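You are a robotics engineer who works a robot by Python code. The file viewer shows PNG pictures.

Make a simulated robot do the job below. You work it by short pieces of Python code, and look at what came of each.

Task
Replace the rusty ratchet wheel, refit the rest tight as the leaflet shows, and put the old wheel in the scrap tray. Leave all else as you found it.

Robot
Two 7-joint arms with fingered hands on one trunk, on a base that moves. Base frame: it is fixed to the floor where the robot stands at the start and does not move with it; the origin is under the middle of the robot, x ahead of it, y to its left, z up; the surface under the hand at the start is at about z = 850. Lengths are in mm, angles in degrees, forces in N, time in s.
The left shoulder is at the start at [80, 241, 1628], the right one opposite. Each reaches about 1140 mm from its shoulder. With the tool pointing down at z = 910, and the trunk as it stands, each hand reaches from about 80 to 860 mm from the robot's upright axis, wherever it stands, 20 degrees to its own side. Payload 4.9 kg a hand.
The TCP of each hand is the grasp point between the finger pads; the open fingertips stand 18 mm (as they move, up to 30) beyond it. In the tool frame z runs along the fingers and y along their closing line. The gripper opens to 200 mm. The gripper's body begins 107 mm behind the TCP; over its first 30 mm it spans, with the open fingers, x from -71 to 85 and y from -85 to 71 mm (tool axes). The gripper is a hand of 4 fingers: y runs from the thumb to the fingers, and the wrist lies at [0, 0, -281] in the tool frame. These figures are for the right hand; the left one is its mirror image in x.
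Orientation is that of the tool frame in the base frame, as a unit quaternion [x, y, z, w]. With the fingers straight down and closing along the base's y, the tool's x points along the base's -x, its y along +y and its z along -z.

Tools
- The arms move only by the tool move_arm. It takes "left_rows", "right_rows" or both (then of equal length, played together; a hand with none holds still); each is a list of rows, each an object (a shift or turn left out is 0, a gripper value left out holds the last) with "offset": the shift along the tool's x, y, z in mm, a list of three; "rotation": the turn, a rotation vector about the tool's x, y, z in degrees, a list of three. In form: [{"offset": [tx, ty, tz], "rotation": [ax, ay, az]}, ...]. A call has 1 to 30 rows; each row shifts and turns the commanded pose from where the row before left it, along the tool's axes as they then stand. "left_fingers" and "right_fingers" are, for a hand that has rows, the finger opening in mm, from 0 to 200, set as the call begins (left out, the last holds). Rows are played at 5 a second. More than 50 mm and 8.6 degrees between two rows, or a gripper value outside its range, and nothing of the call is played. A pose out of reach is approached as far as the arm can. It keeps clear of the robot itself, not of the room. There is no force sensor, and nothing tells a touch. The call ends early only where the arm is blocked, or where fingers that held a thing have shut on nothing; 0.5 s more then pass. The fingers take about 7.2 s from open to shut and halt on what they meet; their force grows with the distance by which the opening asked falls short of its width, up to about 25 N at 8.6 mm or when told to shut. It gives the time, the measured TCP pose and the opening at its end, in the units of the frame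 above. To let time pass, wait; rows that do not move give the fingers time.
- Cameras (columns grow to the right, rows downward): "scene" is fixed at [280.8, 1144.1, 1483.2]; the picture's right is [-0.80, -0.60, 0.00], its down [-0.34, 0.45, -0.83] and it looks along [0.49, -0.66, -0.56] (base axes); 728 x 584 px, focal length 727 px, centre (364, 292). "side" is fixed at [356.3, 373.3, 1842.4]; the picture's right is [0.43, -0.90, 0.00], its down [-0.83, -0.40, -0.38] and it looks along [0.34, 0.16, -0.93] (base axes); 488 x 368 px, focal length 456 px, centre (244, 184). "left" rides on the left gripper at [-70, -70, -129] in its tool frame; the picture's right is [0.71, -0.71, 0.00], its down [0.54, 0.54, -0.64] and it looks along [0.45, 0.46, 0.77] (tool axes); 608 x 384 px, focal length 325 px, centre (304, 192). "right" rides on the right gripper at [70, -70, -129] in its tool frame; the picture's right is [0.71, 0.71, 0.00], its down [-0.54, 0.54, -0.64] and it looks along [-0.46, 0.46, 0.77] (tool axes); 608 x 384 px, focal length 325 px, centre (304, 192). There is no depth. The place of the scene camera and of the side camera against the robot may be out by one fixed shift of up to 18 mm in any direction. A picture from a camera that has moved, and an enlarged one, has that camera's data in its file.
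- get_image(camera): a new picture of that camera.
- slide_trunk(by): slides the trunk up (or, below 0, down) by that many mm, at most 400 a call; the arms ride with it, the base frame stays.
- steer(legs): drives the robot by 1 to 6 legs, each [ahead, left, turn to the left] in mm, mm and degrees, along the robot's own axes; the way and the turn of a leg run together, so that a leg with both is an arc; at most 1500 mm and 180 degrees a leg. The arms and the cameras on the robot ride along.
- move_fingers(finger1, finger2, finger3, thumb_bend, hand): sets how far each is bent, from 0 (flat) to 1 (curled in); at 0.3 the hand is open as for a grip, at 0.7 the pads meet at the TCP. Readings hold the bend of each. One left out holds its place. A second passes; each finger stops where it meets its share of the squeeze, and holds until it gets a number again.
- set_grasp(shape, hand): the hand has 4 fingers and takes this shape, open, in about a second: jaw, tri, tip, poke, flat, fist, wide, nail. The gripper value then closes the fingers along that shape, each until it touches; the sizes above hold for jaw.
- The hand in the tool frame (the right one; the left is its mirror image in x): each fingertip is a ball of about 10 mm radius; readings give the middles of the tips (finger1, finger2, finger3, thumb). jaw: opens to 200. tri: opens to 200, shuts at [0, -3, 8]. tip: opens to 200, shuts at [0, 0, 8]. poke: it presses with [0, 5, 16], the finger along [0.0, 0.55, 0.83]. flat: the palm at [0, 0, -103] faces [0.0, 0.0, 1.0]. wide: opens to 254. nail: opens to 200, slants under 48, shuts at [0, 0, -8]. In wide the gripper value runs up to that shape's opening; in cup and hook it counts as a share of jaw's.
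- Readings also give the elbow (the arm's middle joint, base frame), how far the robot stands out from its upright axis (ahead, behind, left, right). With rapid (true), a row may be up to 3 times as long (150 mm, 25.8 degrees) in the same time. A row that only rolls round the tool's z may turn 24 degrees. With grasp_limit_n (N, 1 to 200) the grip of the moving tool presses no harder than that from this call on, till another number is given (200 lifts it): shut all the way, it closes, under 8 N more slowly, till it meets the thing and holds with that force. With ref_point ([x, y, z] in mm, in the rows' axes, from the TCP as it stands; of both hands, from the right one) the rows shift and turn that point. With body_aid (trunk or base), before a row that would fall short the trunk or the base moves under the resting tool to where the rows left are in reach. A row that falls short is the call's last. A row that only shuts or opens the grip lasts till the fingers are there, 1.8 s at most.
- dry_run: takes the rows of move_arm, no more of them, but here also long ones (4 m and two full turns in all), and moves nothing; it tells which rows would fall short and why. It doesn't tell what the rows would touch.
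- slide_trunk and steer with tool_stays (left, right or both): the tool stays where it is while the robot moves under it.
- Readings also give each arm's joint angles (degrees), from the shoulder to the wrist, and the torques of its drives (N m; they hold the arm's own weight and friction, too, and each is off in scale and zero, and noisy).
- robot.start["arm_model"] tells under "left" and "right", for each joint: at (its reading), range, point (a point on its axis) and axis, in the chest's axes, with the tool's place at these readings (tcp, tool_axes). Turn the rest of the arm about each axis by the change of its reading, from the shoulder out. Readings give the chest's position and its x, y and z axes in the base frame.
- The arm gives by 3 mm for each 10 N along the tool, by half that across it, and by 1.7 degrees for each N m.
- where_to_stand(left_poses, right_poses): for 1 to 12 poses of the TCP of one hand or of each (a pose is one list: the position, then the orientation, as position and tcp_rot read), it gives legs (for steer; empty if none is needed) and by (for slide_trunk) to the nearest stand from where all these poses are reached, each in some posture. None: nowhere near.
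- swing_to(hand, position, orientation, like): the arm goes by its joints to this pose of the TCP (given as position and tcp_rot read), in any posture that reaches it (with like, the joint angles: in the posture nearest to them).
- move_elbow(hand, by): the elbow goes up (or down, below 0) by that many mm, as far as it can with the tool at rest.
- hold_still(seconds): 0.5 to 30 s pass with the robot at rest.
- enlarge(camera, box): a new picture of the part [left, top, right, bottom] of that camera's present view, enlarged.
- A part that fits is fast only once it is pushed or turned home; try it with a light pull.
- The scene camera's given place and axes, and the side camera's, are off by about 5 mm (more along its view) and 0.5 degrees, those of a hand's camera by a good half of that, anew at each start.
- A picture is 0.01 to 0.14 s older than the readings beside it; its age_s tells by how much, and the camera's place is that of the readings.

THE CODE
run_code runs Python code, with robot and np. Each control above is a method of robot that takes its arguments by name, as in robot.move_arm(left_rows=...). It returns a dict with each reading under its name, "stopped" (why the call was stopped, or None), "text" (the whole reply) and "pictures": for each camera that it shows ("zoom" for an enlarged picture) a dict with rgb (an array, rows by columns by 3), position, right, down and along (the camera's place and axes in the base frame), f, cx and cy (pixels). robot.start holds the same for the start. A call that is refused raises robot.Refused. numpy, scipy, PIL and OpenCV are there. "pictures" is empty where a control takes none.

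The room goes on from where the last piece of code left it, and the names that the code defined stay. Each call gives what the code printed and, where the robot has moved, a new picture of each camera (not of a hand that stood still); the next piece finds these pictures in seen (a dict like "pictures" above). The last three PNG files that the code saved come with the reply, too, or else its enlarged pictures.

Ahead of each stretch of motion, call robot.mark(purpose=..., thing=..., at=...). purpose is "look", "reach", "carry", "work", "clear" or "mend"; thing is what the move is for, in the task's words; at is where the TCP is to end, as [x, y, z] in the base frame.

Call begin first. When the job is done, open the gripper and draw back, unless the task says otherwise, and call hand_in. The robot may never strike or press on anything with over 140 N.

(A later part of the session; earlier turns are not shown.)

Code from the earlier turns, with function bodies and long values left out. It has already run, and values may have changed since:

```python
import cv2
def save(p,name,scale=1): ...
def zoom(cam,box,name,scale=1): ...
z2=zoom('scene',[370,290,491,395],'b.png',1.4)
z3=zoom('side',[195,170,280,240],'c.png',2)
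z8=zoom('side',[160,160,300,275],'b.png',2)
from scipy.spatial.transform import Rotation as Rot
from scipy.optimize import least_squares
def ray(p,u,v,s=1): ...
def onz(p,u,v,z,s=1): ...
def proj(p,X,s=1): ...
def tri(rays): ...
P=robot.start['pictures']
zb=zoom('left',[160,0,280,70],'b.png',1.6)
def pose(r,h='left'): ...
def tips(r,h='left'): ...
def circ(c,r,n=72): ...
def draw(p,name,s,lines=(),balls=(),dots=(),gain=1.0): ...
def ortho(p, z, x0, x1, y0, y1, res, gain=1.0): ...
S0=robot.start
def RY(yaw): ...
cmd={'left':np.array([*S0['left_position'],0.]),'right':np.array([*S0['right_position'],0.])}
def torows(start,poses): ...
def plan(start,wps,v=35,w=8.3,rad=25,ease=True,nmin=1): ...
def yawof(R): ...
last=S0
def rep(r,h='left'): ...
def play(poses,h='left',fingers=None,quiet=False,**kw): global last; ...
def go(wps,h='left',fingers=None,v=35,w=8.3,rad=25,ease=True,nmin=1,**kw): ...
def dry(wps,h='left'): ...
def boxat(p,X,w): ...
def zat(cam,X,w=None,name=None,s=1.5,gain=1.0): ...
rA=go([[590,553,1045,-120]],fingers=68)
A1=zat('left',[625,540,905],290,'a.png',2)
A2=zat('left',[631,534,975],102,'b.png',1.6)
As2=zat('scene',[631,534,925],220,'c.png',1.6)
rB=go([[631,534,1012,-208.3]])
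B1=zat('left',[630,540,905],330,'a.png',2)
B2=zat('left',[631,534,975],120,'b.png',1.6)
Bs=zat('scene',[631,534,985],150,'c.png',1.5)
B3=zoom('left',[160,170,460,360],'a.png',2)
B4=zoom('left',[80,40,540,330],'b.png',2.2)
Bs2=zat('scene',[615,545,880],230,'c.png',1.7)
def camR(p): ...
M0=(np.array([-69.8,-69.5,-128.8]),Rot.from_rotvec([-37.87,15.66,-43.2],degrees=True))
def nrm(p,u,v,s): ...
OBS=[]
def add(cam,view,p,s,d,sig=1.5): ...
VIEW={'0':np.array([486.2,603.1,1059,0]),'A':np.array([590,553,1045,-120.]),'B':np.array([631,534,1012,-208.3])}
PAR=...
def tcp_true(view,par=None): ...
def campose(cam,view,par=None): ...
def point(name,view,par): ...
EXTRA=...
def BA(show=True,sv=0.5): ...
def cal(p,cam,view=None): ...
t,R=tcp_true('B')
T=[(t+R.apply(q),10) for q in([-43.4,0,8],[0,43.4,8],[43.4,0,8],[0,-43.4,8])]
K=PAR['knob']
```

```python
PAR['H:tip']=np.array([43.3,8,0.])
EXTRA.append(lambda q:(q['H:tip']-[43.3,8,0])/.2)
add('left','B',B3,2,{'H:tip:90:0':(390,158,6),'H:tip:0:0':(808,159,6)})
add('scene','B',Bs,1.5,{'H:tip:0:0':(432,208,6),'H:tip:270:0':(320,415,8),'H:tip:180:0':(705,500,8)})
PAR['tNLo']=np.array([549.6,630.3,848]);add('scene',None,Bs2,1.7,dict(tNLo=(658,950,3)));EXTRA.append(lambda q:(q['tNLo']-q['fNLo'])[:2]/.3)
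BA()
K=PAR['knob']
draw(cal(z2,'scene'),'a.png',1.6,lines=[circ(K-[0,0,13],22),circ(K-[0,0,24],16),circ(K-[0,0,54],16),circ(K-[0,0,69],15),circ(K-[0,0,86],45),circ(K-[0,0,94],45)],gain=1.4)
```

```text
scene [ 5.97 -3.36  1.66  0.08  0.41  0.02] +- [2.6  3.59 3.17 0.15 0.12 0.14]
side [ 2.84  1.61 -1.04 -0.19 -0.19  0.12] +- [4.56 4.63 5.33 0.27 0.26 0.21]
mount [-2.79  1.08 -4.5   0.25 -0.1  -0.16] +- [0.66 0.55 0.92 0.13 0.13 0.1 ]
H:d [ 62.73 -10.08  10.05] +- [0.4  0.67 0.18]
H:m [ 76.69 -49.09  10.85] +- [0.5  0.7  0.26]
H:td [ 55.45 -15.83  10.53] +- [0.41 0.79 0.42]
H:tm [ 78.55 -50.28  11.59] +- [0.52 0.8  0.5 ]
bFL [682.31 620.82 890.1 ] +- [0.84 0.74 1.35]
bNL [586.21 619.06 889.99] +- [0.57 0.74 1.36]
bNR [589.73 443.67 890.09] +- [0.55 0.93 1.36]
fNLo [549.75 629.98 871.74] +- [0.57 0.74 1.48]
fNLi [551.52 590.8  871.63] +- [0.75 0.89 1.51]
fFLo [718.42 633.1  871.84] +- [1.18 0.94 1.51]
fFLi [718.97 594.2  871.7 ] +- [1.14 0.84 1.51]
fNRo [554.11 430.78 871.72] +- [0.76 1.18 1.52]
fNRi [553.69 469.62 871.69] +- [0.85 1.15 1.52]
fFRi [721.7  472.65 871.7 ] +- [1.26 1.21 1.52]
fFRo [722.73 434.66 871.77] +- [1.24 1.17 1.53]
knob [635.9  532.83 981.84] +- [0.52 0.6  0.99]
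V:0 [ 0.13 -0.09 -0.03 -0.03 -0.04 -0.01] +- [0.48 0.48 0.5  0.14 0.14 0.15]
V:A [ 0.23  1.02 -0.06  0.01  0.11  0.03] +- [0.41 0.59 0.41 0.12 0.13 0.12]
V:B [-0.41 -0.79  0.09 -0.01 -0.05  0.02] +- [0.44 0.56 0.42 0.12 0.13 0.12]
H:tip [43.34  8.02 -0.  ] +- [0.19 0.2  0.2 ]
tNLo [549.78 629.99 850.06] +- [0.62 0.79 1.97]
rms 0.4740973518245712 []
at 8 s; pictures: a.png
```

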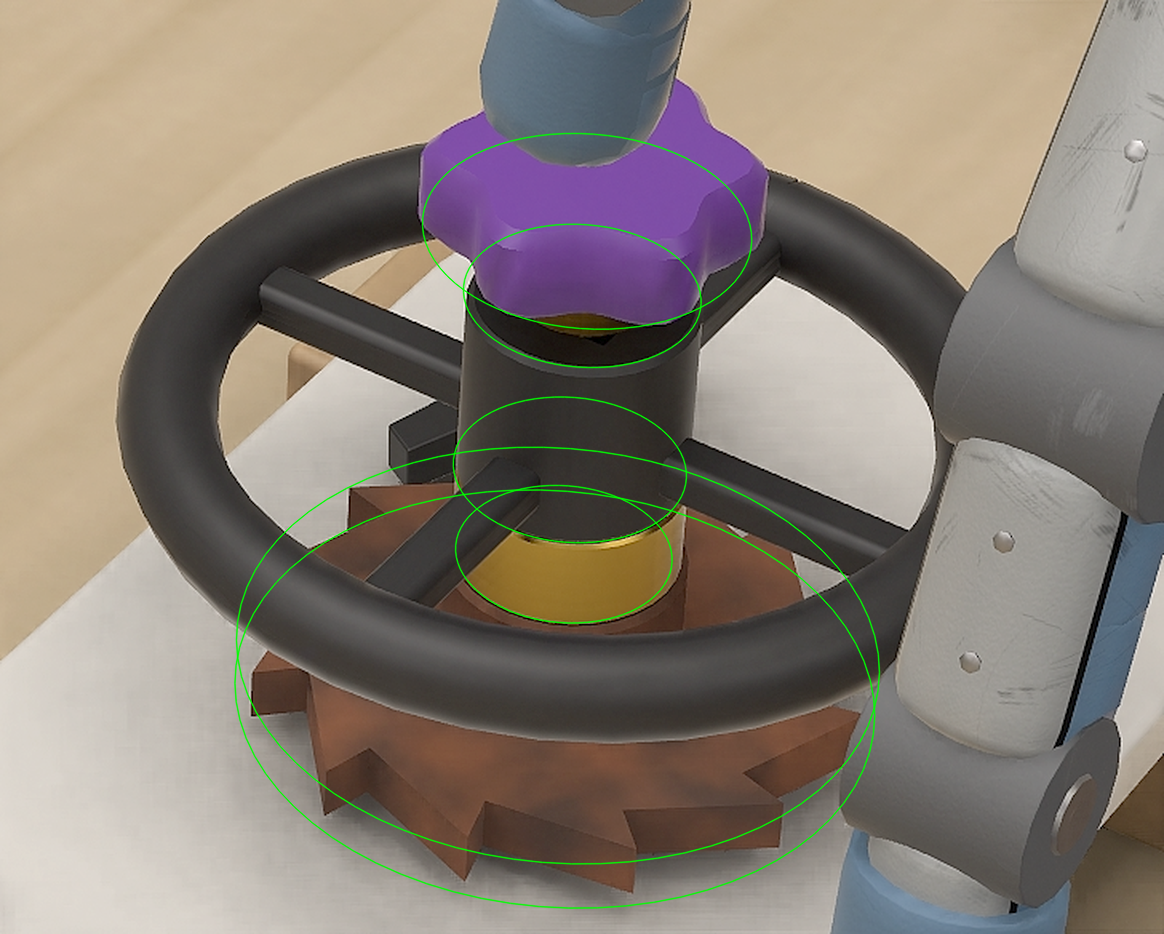

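```python
AX=np.array([635.6,533.0])
robot.mark(purpose='reach',thing='purple knob',at=[635.6,533,982.5])
r=go([[*AX,1000,-208.3],[*AX,982.5,-208.3]],v=12,rad=8,fingers=60)
def grip(f,h='left',n=1,**kw): return play([cmd[h]]*n,h,fingers=f,**kw)
r=grip(0)
C1=zat('left',[*AX,975],260,'a.png',1.6);Cs=zat('scene',[*AX,965],150,'b.png',1.4)
```

```text
t=9.0 stop=None pos=[633.4 532.3 982.9] yaw=151.62 tilt=[0.25 0.05] cmd=[ 635.6  533.   982.5 -208.3] err=[-2.2 -0.7  0.4] dyaw=-0.08 open=59.5
  q [54.0, 26.4, -39.1, 78.6, 16.4, -99.3, -133.7] tau [-0.48, 26.71, 5.82, 11.77, -0.18, -0.2, 0.25]
  tips [[-38.7, 0.4, 8.1], [0.1, 38.6, 8.3], [39.4, 0.7, 8.4], [0.0, -40.0, 7.7]]
t=11.2 stop=None pos=[634.1 533.2 982.8] yaw=151.87 tilt=[ 0.22 -0.06] cmd=[ 635.6  533.   982.5 -208.3] err=[-1.5  0.2  0.3] dyaw=0.17 open=38.2
  q [54.1, 26.2, -39.1, 78.7, 16.2, -99.2, -133.6] tau [-2.37, 28.24, 4.88, 14.35, 0.63, -0.35, 0.2]
  tips [[-26.8, 0.4, 7.7], [1.2, 28.2, 7.6], [28.3, 0.3, 7.6], [-0.5, -28.1, 8.3]]
at 11 s; pictures: scene, left, side, a.png, b.png
```

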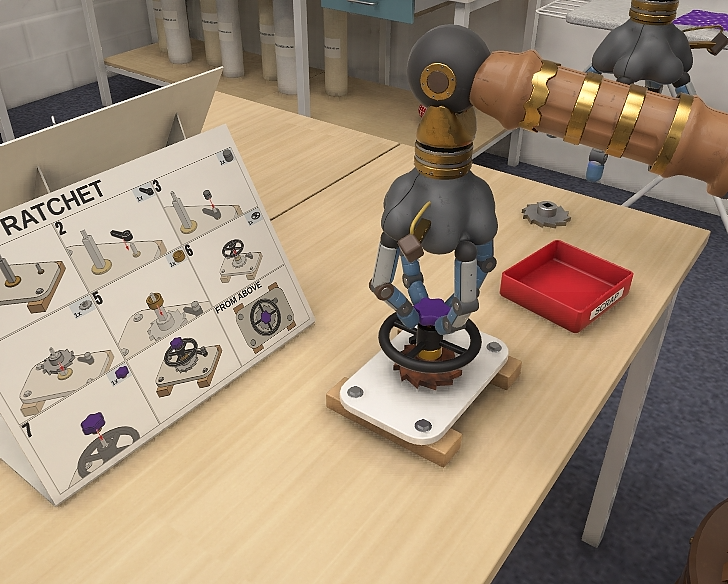

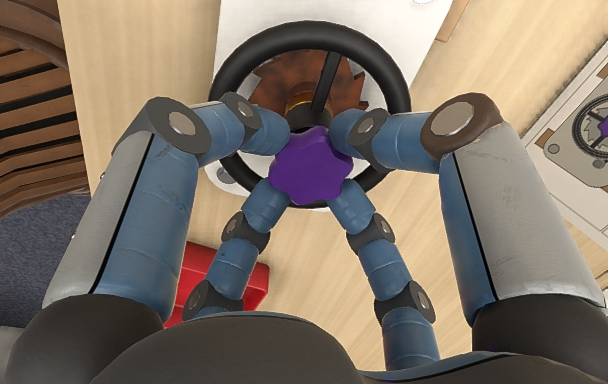

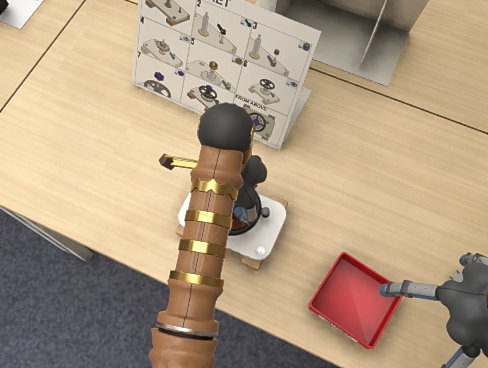

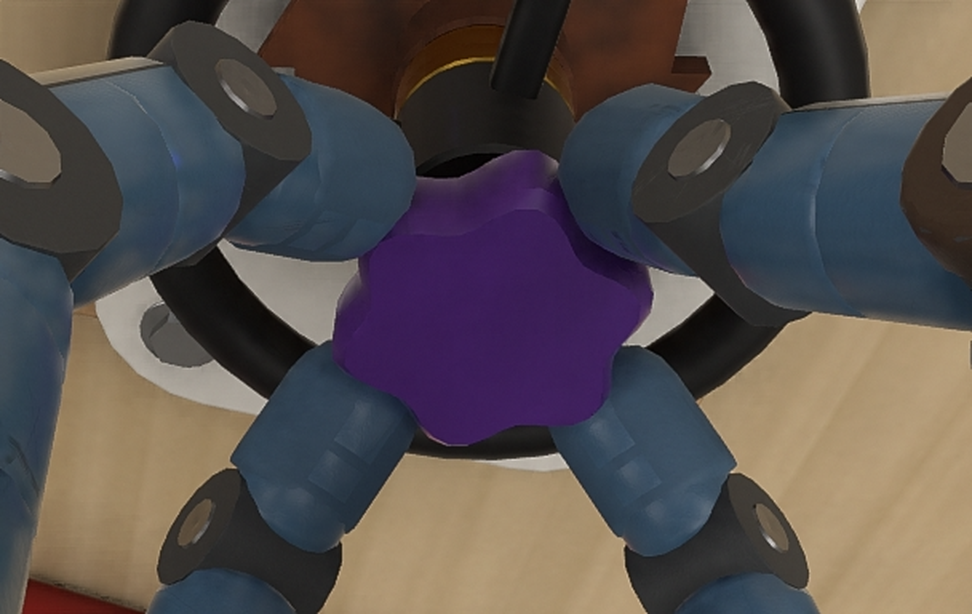

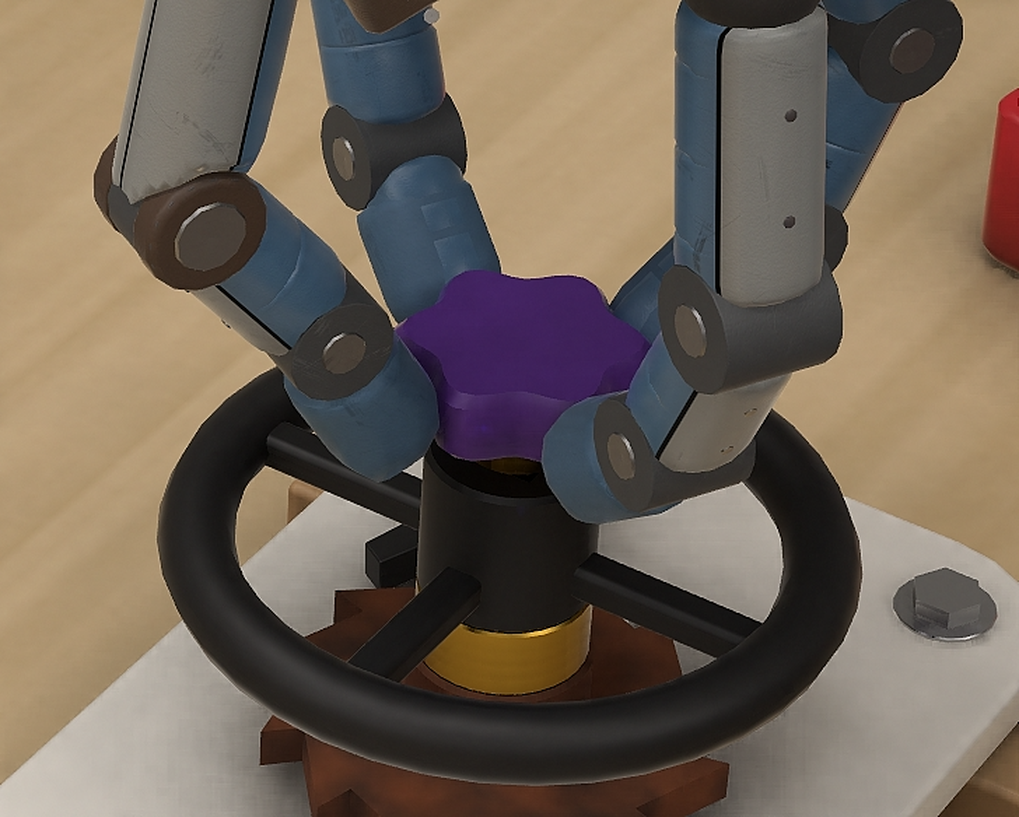

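```python
robot.mark(purpose='work',thing='purple knob',at=[635.6,533,983])
def roll(dy,w=20,h='left',**kw):
    c=cmd[h]; return go([[*c[:3],c[3]+dy]],h,w=w,**kw)
r=roll(40,w=8)
Ds=zat('scene',[*AX,965],150,'b.png',1.4);D1=zat('left',[*AX,975],260,'a.png',1.6)
```

```text
t=13.1 stop=None pos=[633.7 532.3 982.9] yaw=-168.18 tilt=[-0.04  0.34] cmd=[ 635.6  533.   982.5 -168.3] err=[-1.9 -0.7  0.4] dyaw=0.12 open=38.1
  q [50.0, 24.8, -32.3, 78.8, 13.4, -99.7, -96.1] tau [-1.3, 31.65, 5.94, 13.96, -0.1, 0.65, 0.28]
  tips [[-26.2, 1.2, 7.4], [1.6, 27.5, 7.3], [29.8, -1.3, 8.3], [0.2, -27.4, 7.9]]
at 13 s; pictures: scene, left, side, b.png, a.png
```

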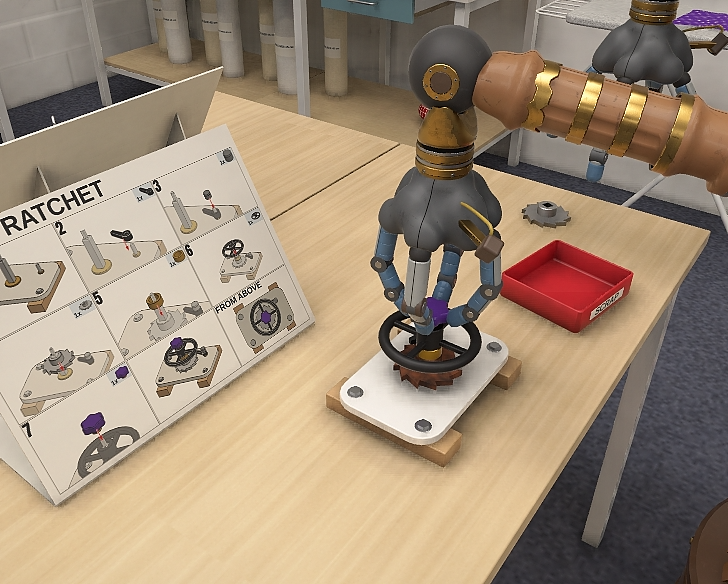

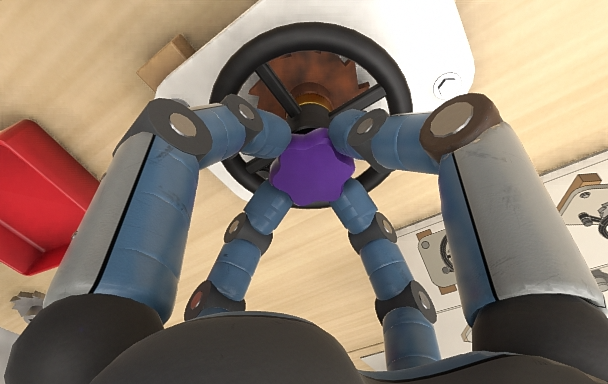

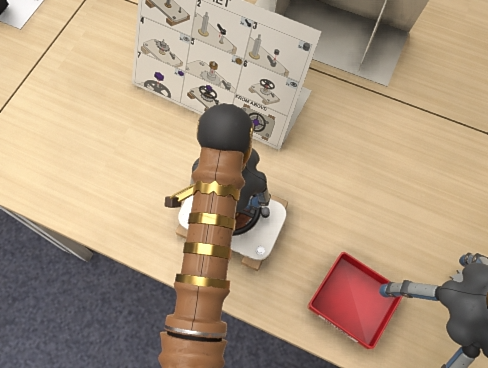

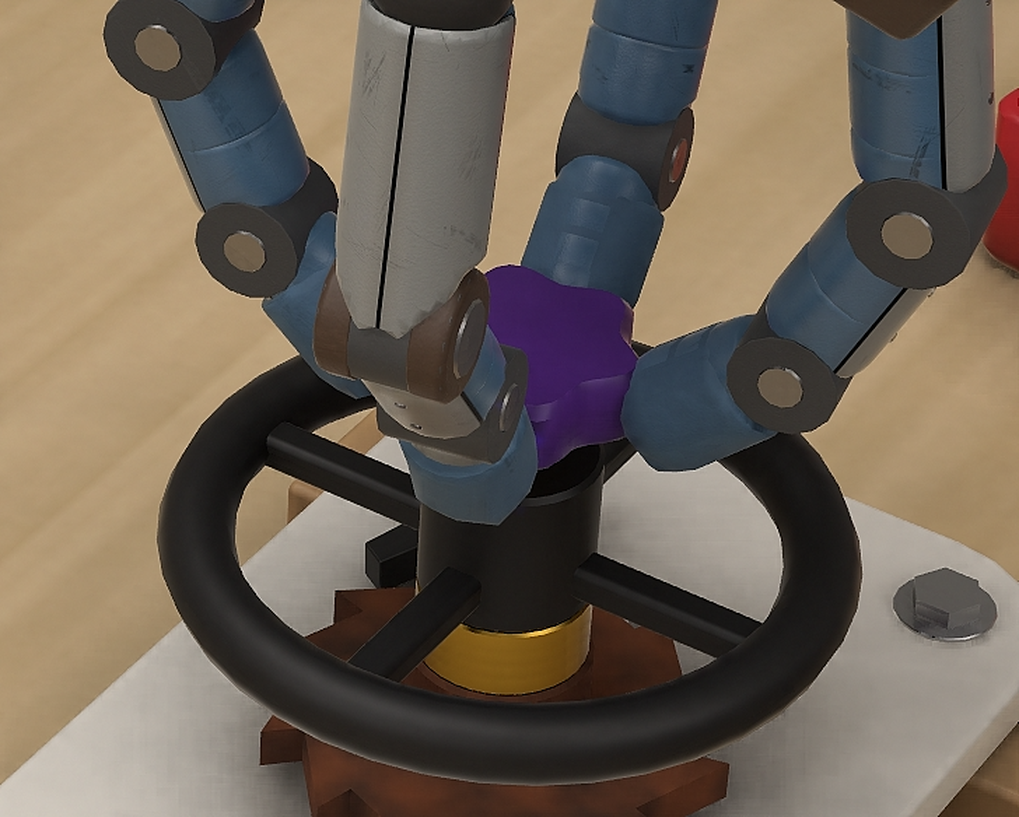

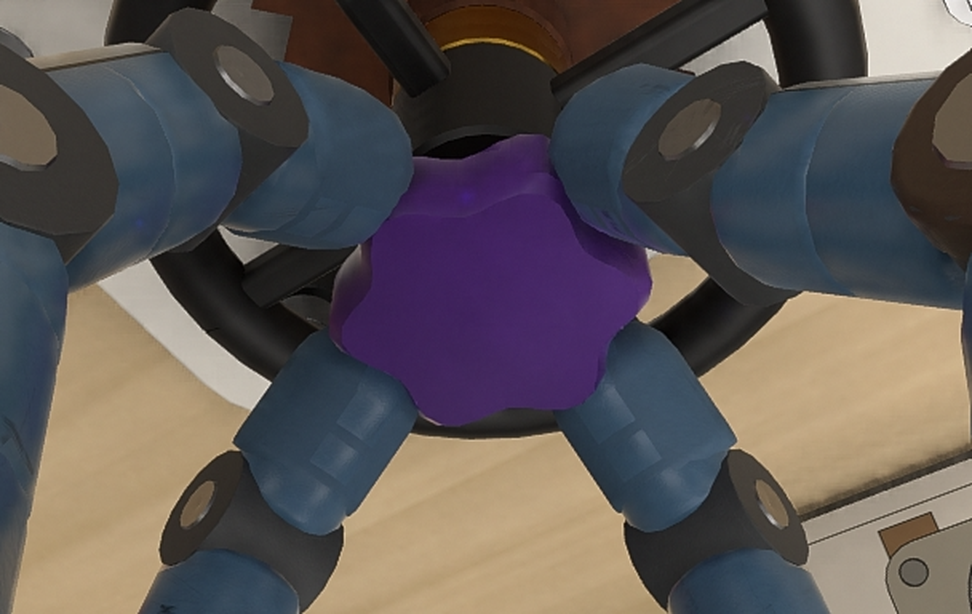

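```python
def screwposes(start,dy,dz,dxy=(0,0),w=21):
    # roll-only rows with a few slow rows that carry the rise
    s=np.sign(dy);tot=abs(dy);c=np.array(start,float);out=[]
    ns=3 if tot>150 else 2
    nf=int(np.ceil((tot-8*ns)/w));wf=(tot-8*ns)/max(nf,1)
    seq=['s']+['f']*nf+['s']
    if ns==3: seq.insert(1+nf//2,'s')
    for k in seq:
        c=c+([dxy[0]/ns,dxy[1]/ns,dz/ns,8*s] if k=='s' else [0,0,0,wf*s]);out.append(c)
    return out
r=play(screwposes(cmd['left'],260,1.5,(0.6,0)))
Es=zat('scene',[*AX,965],150,'b.png',1.4);E1=zat('left',[*AX,975],260,'a.png',1.6)
```

```text
t=16.5 stop=None pos=[633.9 534.4 985.1] yaw=92.27 tilt=[0.08 0.24] cmd=[636.2 533.  984.   91.7] err=[-2.3  1.4  1.1] dyaw=0.57 open=38.1
  q [18.1, 23.0, 14.1, 78.4, -5.3, -100.7, 150.1] tau [-2.08, 28.38, 0.22, 12.2, 0.59, -0.58, 0.26]
  tips [[-25.9, 0.2, 7.5], [1.0, 27.2, 7.7], [29.3, 0.1, 7.7], [-0.1, -27.9, 8.5]]
at 16 s; pictures: scene, left, side, b.png, a.png
```

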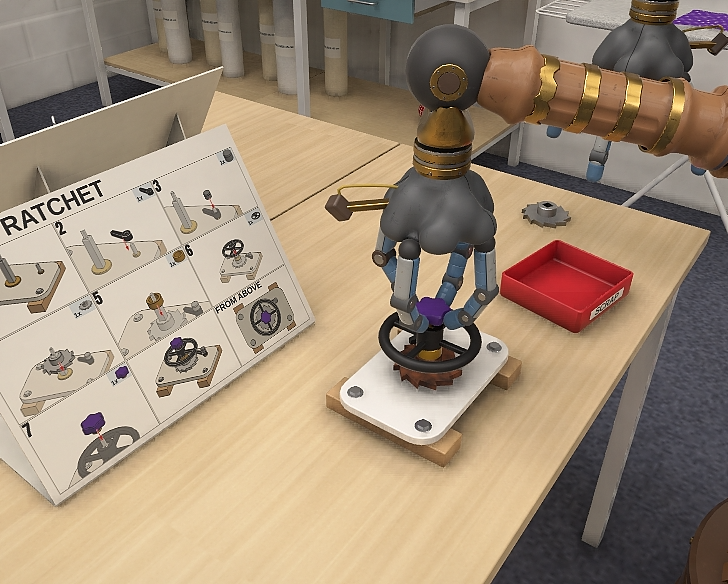

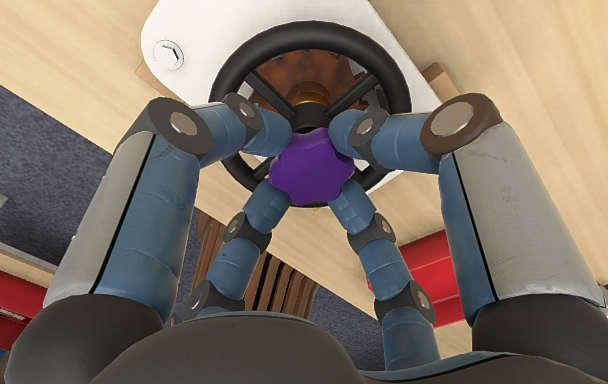

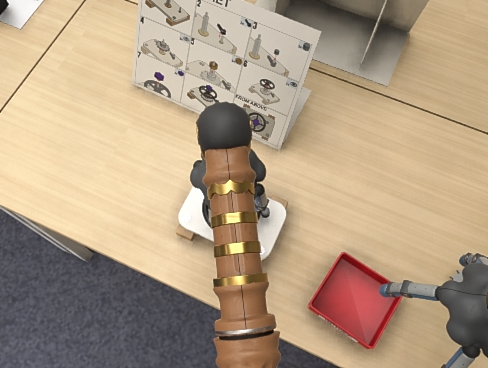

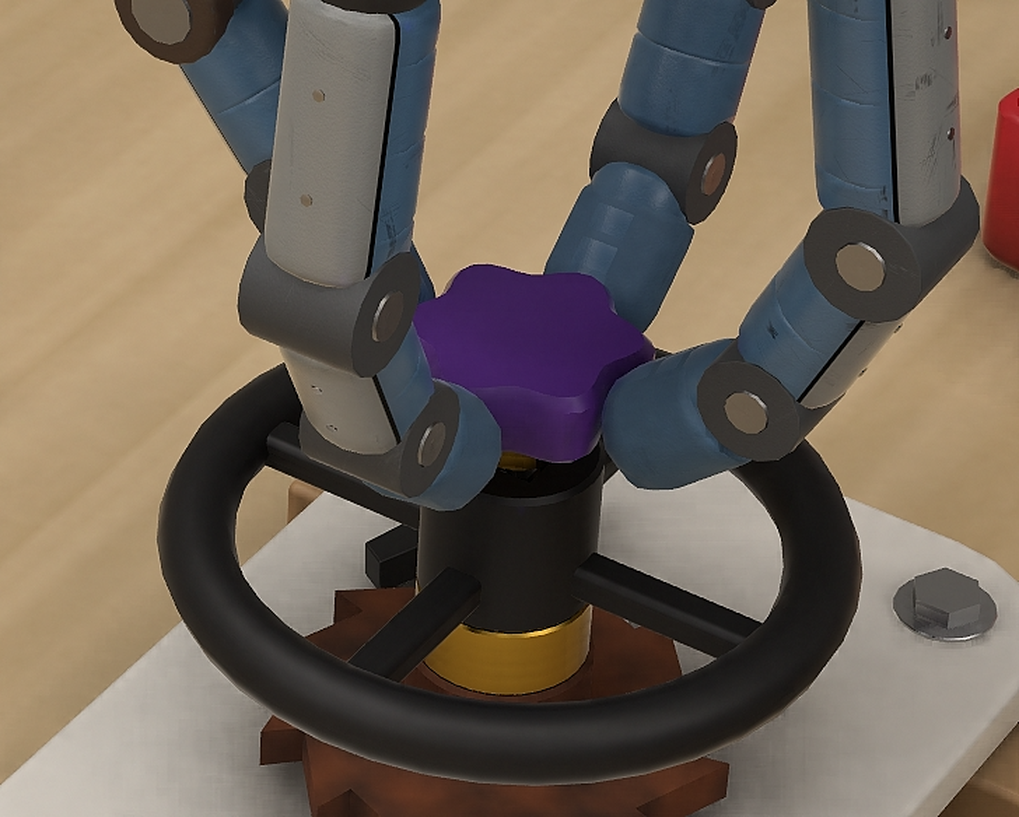

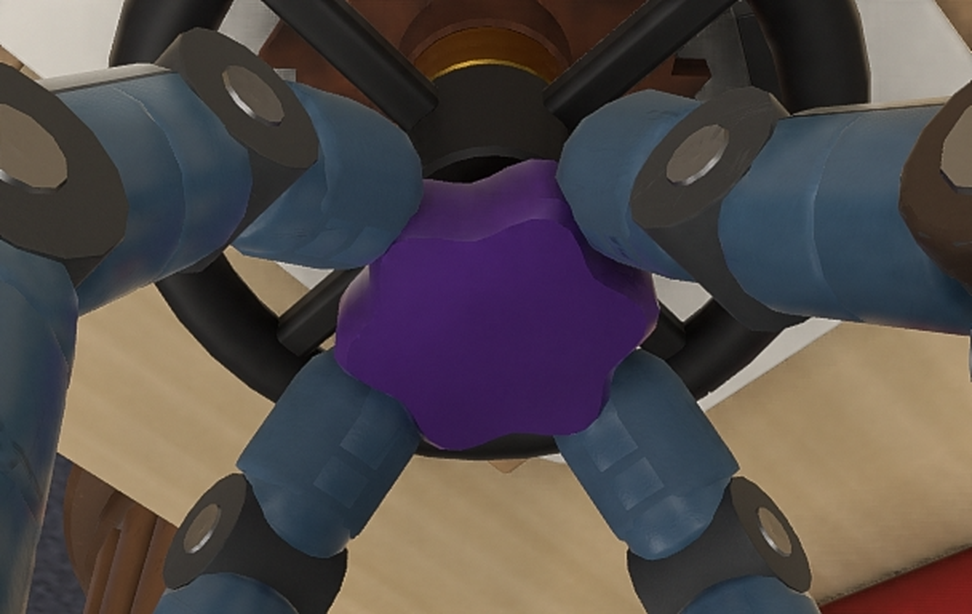

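```python
def purple(p):
    a=np.asarray(p['rgb']).astype(float);a=cv2.GaussianBlur(a,(0,0),.7)
    m=((a[...,2]>a[...,1]*1.45)&(a[...,0]>a[...,1]*1.2)&(a[...,2]>45)).astype(np.uint8)
    n,l,st,_=cv2.connectedComponentsWithStats(m);return l==1+np.argmax(st[1:,4])
TH=np.radians(np.arange(0,360,1.))
def knobline(c,phi,r0=19.3,a=2.1):
    r=r0+a*np.cos(6*(TH-np.radians(phi)));return np.stack([c[0]+r*np.cos(TH),c[1]+r*np.sin(TH),0*TH+c[2]],1)
def knobfit(z,xy=(635.6,532.6),show=None):
    p=cal(z,'scene');m=purple(z);cols=np.where(m.any(0))[0];top=m.argmax(0)[cols].astype(float);u=cols+.5
    u0=proj(p,[*xy,983])[0];k=np.abs(u-u0)<p['f']/860*17;u=u[k];top=top[k]
    far=np.abs((np.degrees(TH)-300+180)%360-180)<80
    def res(x):
        q=proj(p,knobline([*xy,x[0]],x[1]))[far];o=np.argsort(q[:,0]);return np.interp(u,q[o,0],q[o,1])-top
    b=min((least_squares(res,[984,f],loss='cauchy',f_scale=1.5) for f in(0,15,30,45)),key=lambda s:s.cost)
    if show: draw(p,show,1.4,lines=[knobline([*xy,b.x[0]],b.x[1])])
    return round(b.x[0],2),round(b.x[1]%60,1),round(float(np.median(np.abs(b.fun))),2)
for z in (Bs,Cs,Ds,Es): print(knobfit(z,show='a.png'))
```

```text
(np.float64(981.17), np.float64(30.9), 0.34)
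(np.float64(981.24), np.float64(31.0), 0.41)
(np.float64(981.41), np.float64(8.3), 0.4)
(np.float64(982.2), np.float64(26.5), 0.61)
at 16 s; pictures: a.png
```

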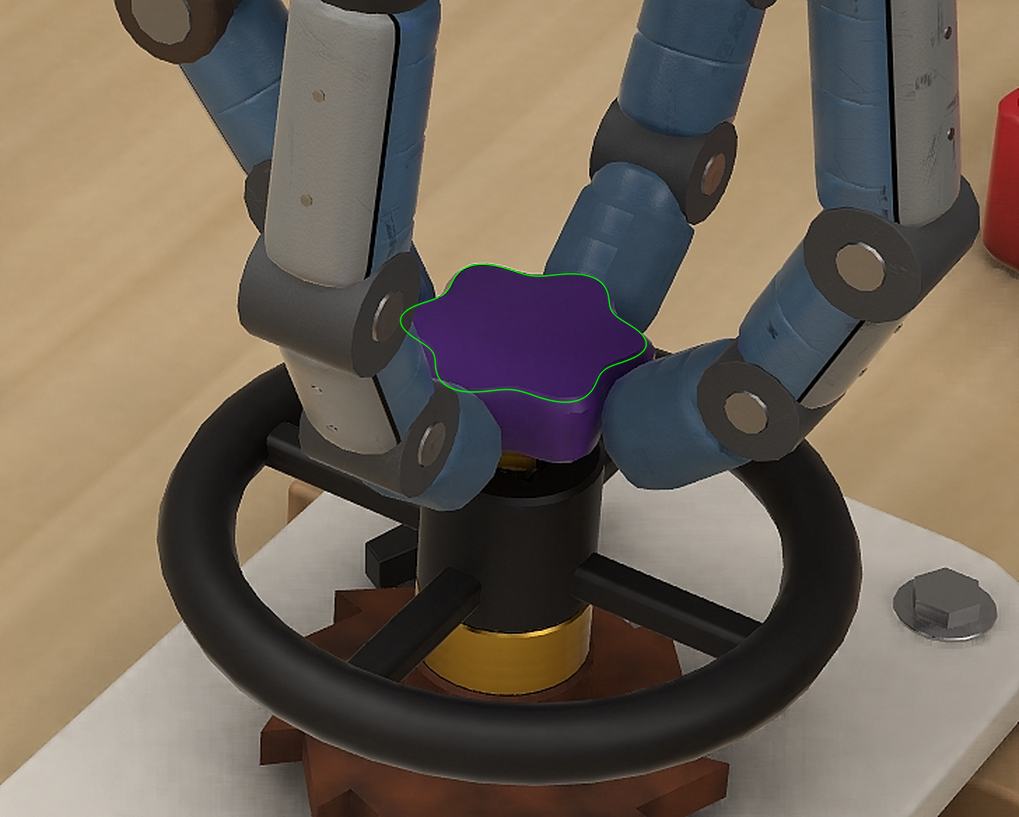

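```python
AX=np.array([636.0,532.6])
def rewind(yaw,z,op=56,w=23.5):
    c=cmd['left'].copy();first=np.array([*AX,z,c[3]])
    n=int(np.ceil(abs(yaw-c[3])/w))
    return play([c,first]+[[*AX,z,y] for y in np.linspace(c[3],yaw,n+1)[1:]],fingers=op,quiet=True)
def stroke(dy,dz,lim=15,w=21):
    c=cmd['left'].copy();return play([c]+screwposes(c,dy,dz,w=w),fingers=0,grasp_limit_n=lim)
r=rewind(-213.5,983.5);rep(r)
print(knobfit(zat('scene',[*AX,965],150)))
r=stroke(320,2.5)
Es=zat('scene',[*AX,965],150);print(knobfit(Es,show='a.png'))
```

```text
t=21.7 stop=None pos=[634.9 533.9 983.5] yaw=146.54 tilt=[-0.04  0.25] cmd=[ 636.   532.6  983.5 -213.5] err=[-1.1  1.3  0. ] dyaw=0.04 open=56.1
  q [54.6, 26.6, -39.9, 78.4, 17.2, -99.0, -138.4] tau [-1.03, 26.65, 6.09, 11.68, 0.03, -0.23, 0.32]
  tips [[-38.4, -0.7, 8.2], [-0.2, 38.1, 7.6], [36.8, -0.5, 8.1], [-0.7, -37.9, 8.5]]
(np.float64(982.29), np.float64(27.5), 0.41)
t=27.0 stop=None pos=[634.6 533.3 985.7] yaw=106.42 tilt=[-0.02  0.16] cmd=[636.  532.6 986.  106.5] err=[-1.4  0.7 -0.3] dyaw=-0.08 open=36.8
  q [16.2, 23.0, 16.6, 78.8, -6.4, -100.7, 163.7] tau [-0.52, 29.65, -0.06, 14.0, 0.0, -0.4, 0.38]
  tips [[-27.2, -0.3, 8.1], [0.5, 28.1, 8.7], [27.5, -0.3, 6.5], [-0.2, -27.3, 8.1]]
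(np.float64(983.44), np.float64(49.0), 0.52)
at 27 s; pictures: scene, left, side, a.png
```

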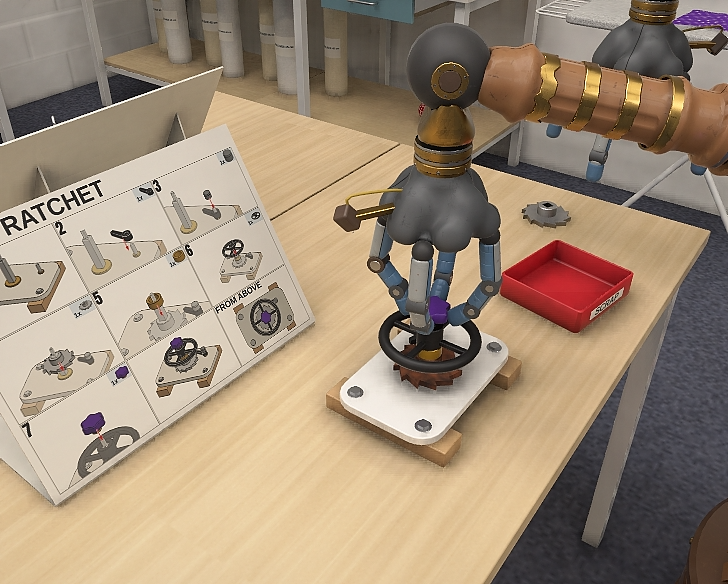

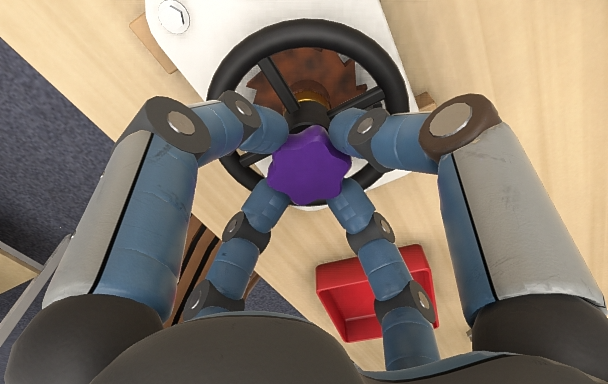

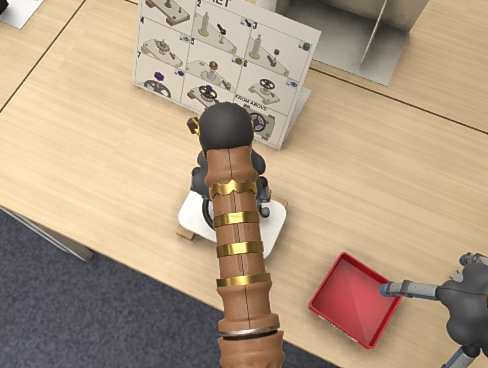

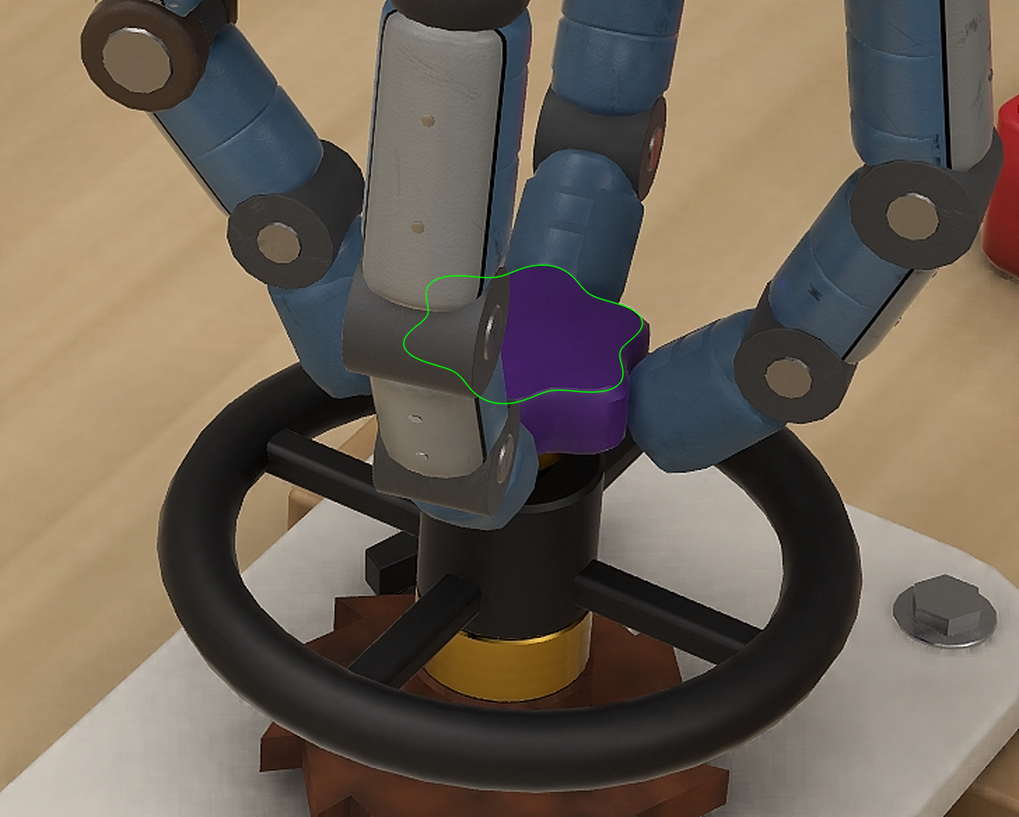

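```python
turned=618;kz=983.44;kphi=48.5
def cycle():
    global turned,kz,kphi,Es
    y0=-228+(kphi+228)%30
    r=rewind(y0,kz+1.2)
    z0,ph0,_=knobfit(zat('scene',[*AX,965],150))
    dy=106.5-y0
    r=stroke(dy,dy/360*1.25+1.6)
    Es=zat('scene',[*AX,965],150);kz,kphi,e=knobfit(Es,show='a.png');turned+=dy
    print('start',z0,ph0,'end',kz,kphi,e,'turned',turned,'expected',981.2+turned/360*1.25)
    return kz-z0-dy/360*1.25
for i in range(2):
    if abs(cycle())>0.6 or last['stopped']: break
```

```text
t=36.8 stop=None pos=[634.3 533.7 987.5] yaw=106.58 tilt=[0.05 0.25] cmd=[636.   532.6  987.38 106.5 ] err=[-1.7   1.1   0.12] dyaw=0.08 open=38.4
  q [15.5, 23.2, 17.6, 78.8, -6.7, -100.9, 163.6] tau [-1.06, 30.58, -0.51, 14.41, 0.28, -0.43, 0.25]
  tips [[-28.1, -0.8, 7.8], [0.2, 28.9, 7.7], [28.1, -0.2, 6.3], [0.0, -27.7, 8.7]]
start 983.37 48.8 end 984.61 16.4 0.26 turned 946.0 expected 984.4847222222222
t=46.8 stop=None pos=[635.4 532.3 986. ] yaw=106.67 tilt=[-0.09  0.07] cmd=[636.   532.6  988.56 106.5 ] err=[-0.6  -0.3  -2.56] dyaw=0.17 open=40.6
  q [14.8, 23.1, 18.6, 79.1, -7.1, -100.8, 163.3] tau [1.07, 29.85, 0.31, 14.78, -0.59, -0.47, 0.22]
  tips [[-29.0, 0.0, 6.6], [-0.2, 29.4, 7.0], [27.0, -1.1, 8.2], [0.5, -27.6, 7.1]]
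start 984.59 15.7 end 985.73 44.8 0.36 turned 1276.1 expected 985.6309027777778
at 47 s; pictures: scene, left, side, a.png
```

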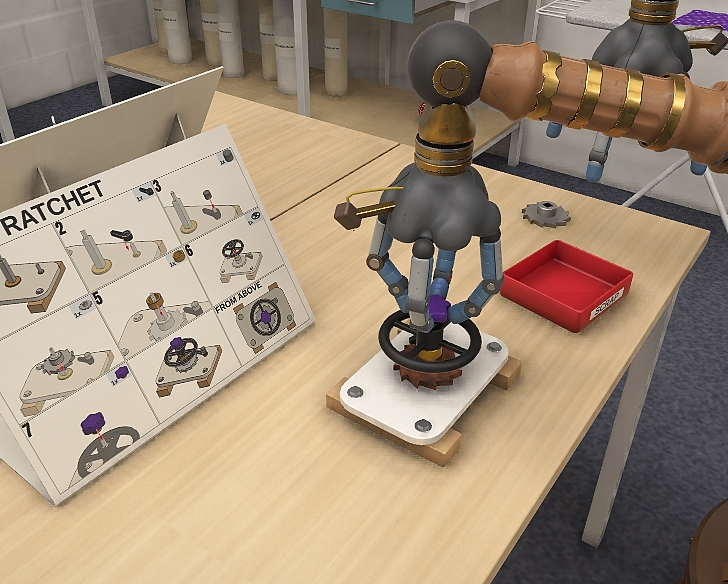

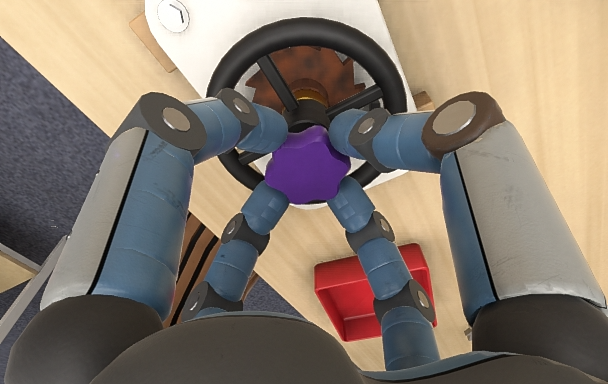

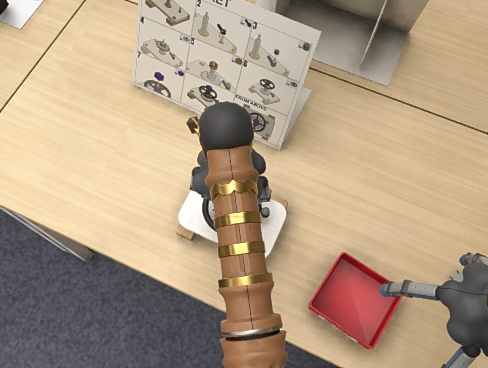

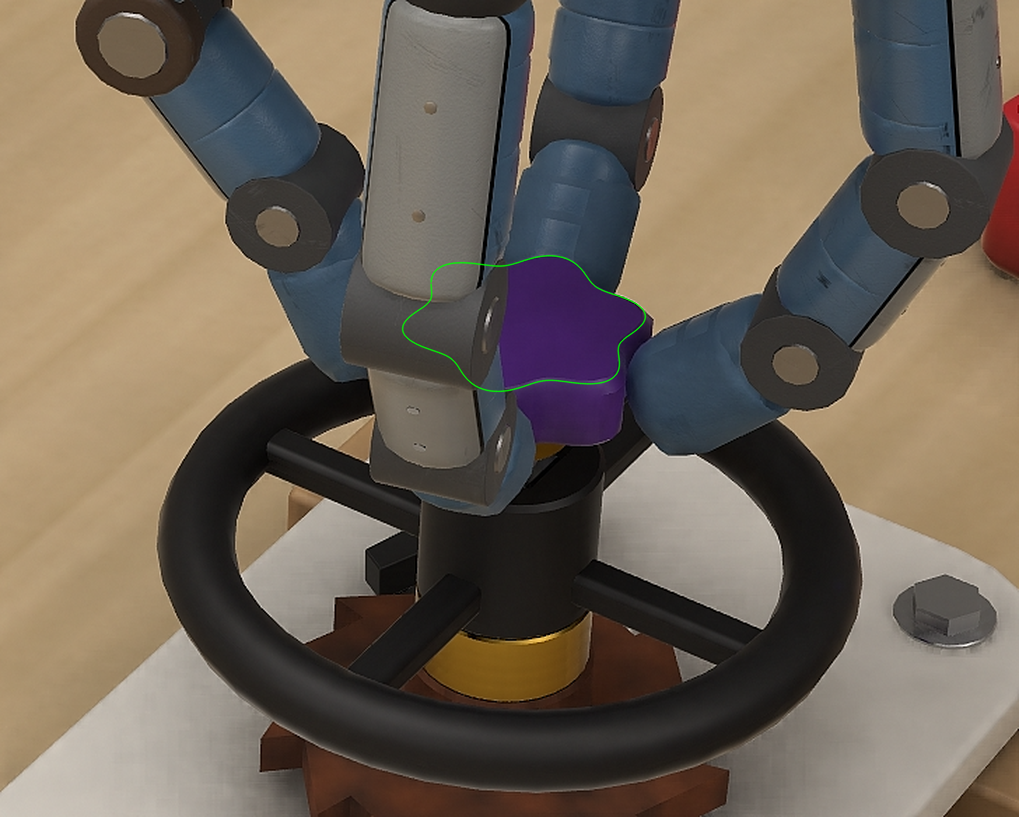

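```python
for i in range(3):
    if abs(cycle())>0.5 or last['stopped']: break
```

```text
t=56.8 stop=None pos=[634.8 533.1 989.6] yaw=106.67 tilt=[0.07 0.09] cmd=[636.   532.6  989.68 106.5 ] err=[-1.2   0.5  -0.08] dyaw=0.17 open=38.8
  q [15.0, 23.4, 18.4, 79.1, -7.3, -101.2, 163.2] tau [0.18, 27.76, 0.51, 11.96, -0.35, -0.39, 0.21]
  tips [[-27.9, 0.5, 6.7], [0.3, 29.3, 7.3], [27.9, 1.5, 6.5], [0.4, -27.6, 7.9]]
start 985.74 45.3 end 989.14 15.6 0.27 turned 1607.8 expected 986.782638888889
at 57 s; pictures: scene, side, a.png
```

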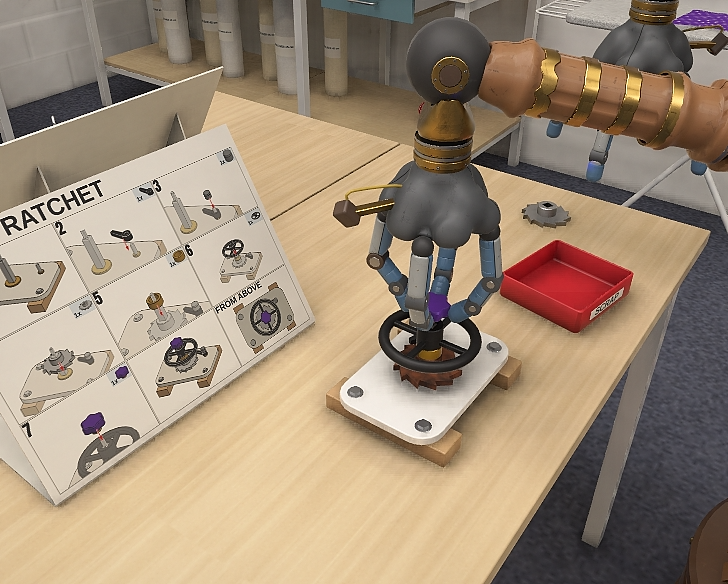

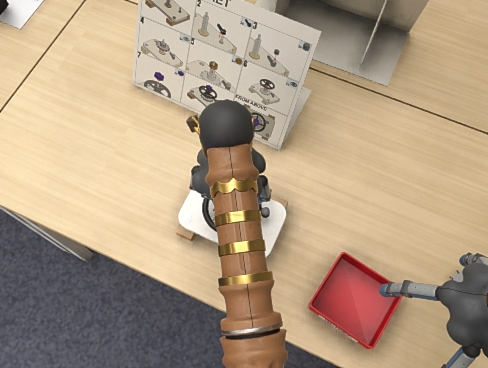

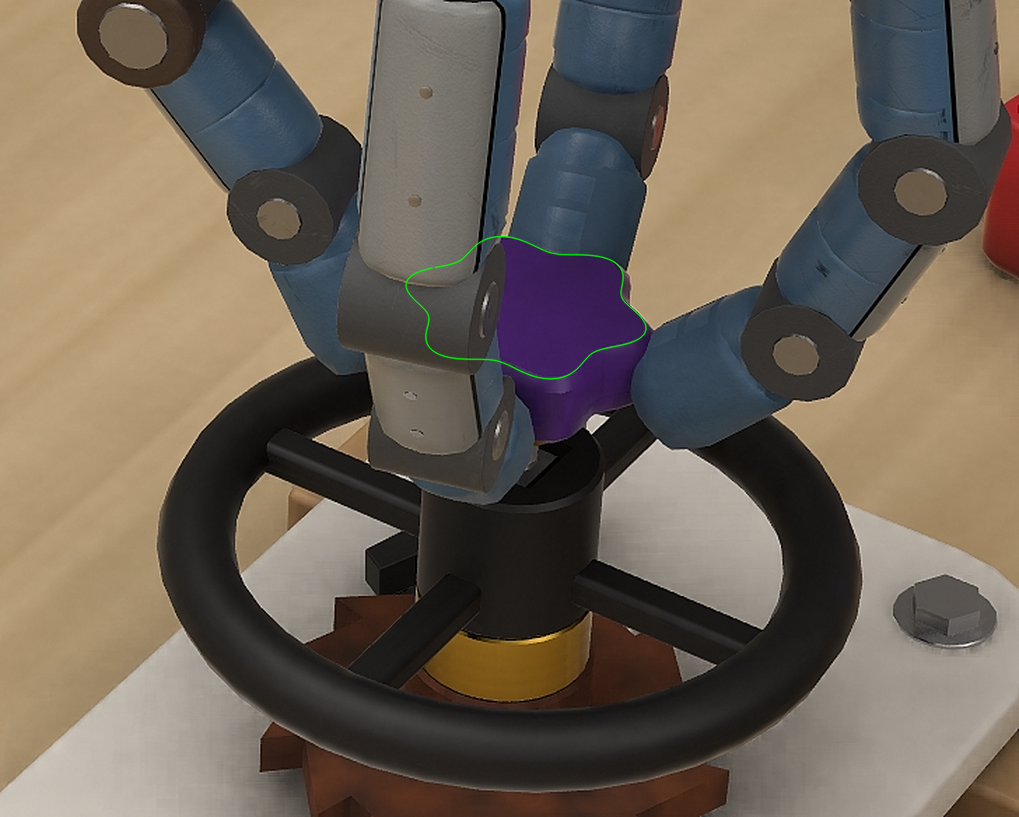

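```python
robot.mark(purpose='carry',thing='purple knob',at=[750,345,876])
Kin=zoom('left',[240,115,380,215],'c.png',1.5)
r=go([[*AX,1022,106.5]],v=9)
Fs=zat('scene',[*AX,975],122,'a.png',1.6,gain=1.3)
F1=zoom('left',[240,115,380,215],'b.png',1.5)
```

```text
t=58.3 stop=None pos=[ 634.7  533.7 1022.7] yaw=106.51 tilt=[0.07 0.09] cmd=[ 636.   532.6 1022.   106.5] err=[-1.3  1.1  0.7] dyaw=0.01 open=38.8
  q [14.7, 24.0, 18.5, 82.7, -7.6, -105.3, 162.8] tau [0.22, 28.27, -0.31, 11.92, -0.13, -0.29, 0.17]
  tips [[-27.9, 0.5, 6.7], [0.1, 28.5, 6.7], [27.6, -0.4, 7.1], [0.2, -27.1, 7.1]]
at 58 s; pictures: scene, left, side, c.png, a.png, b.png
```

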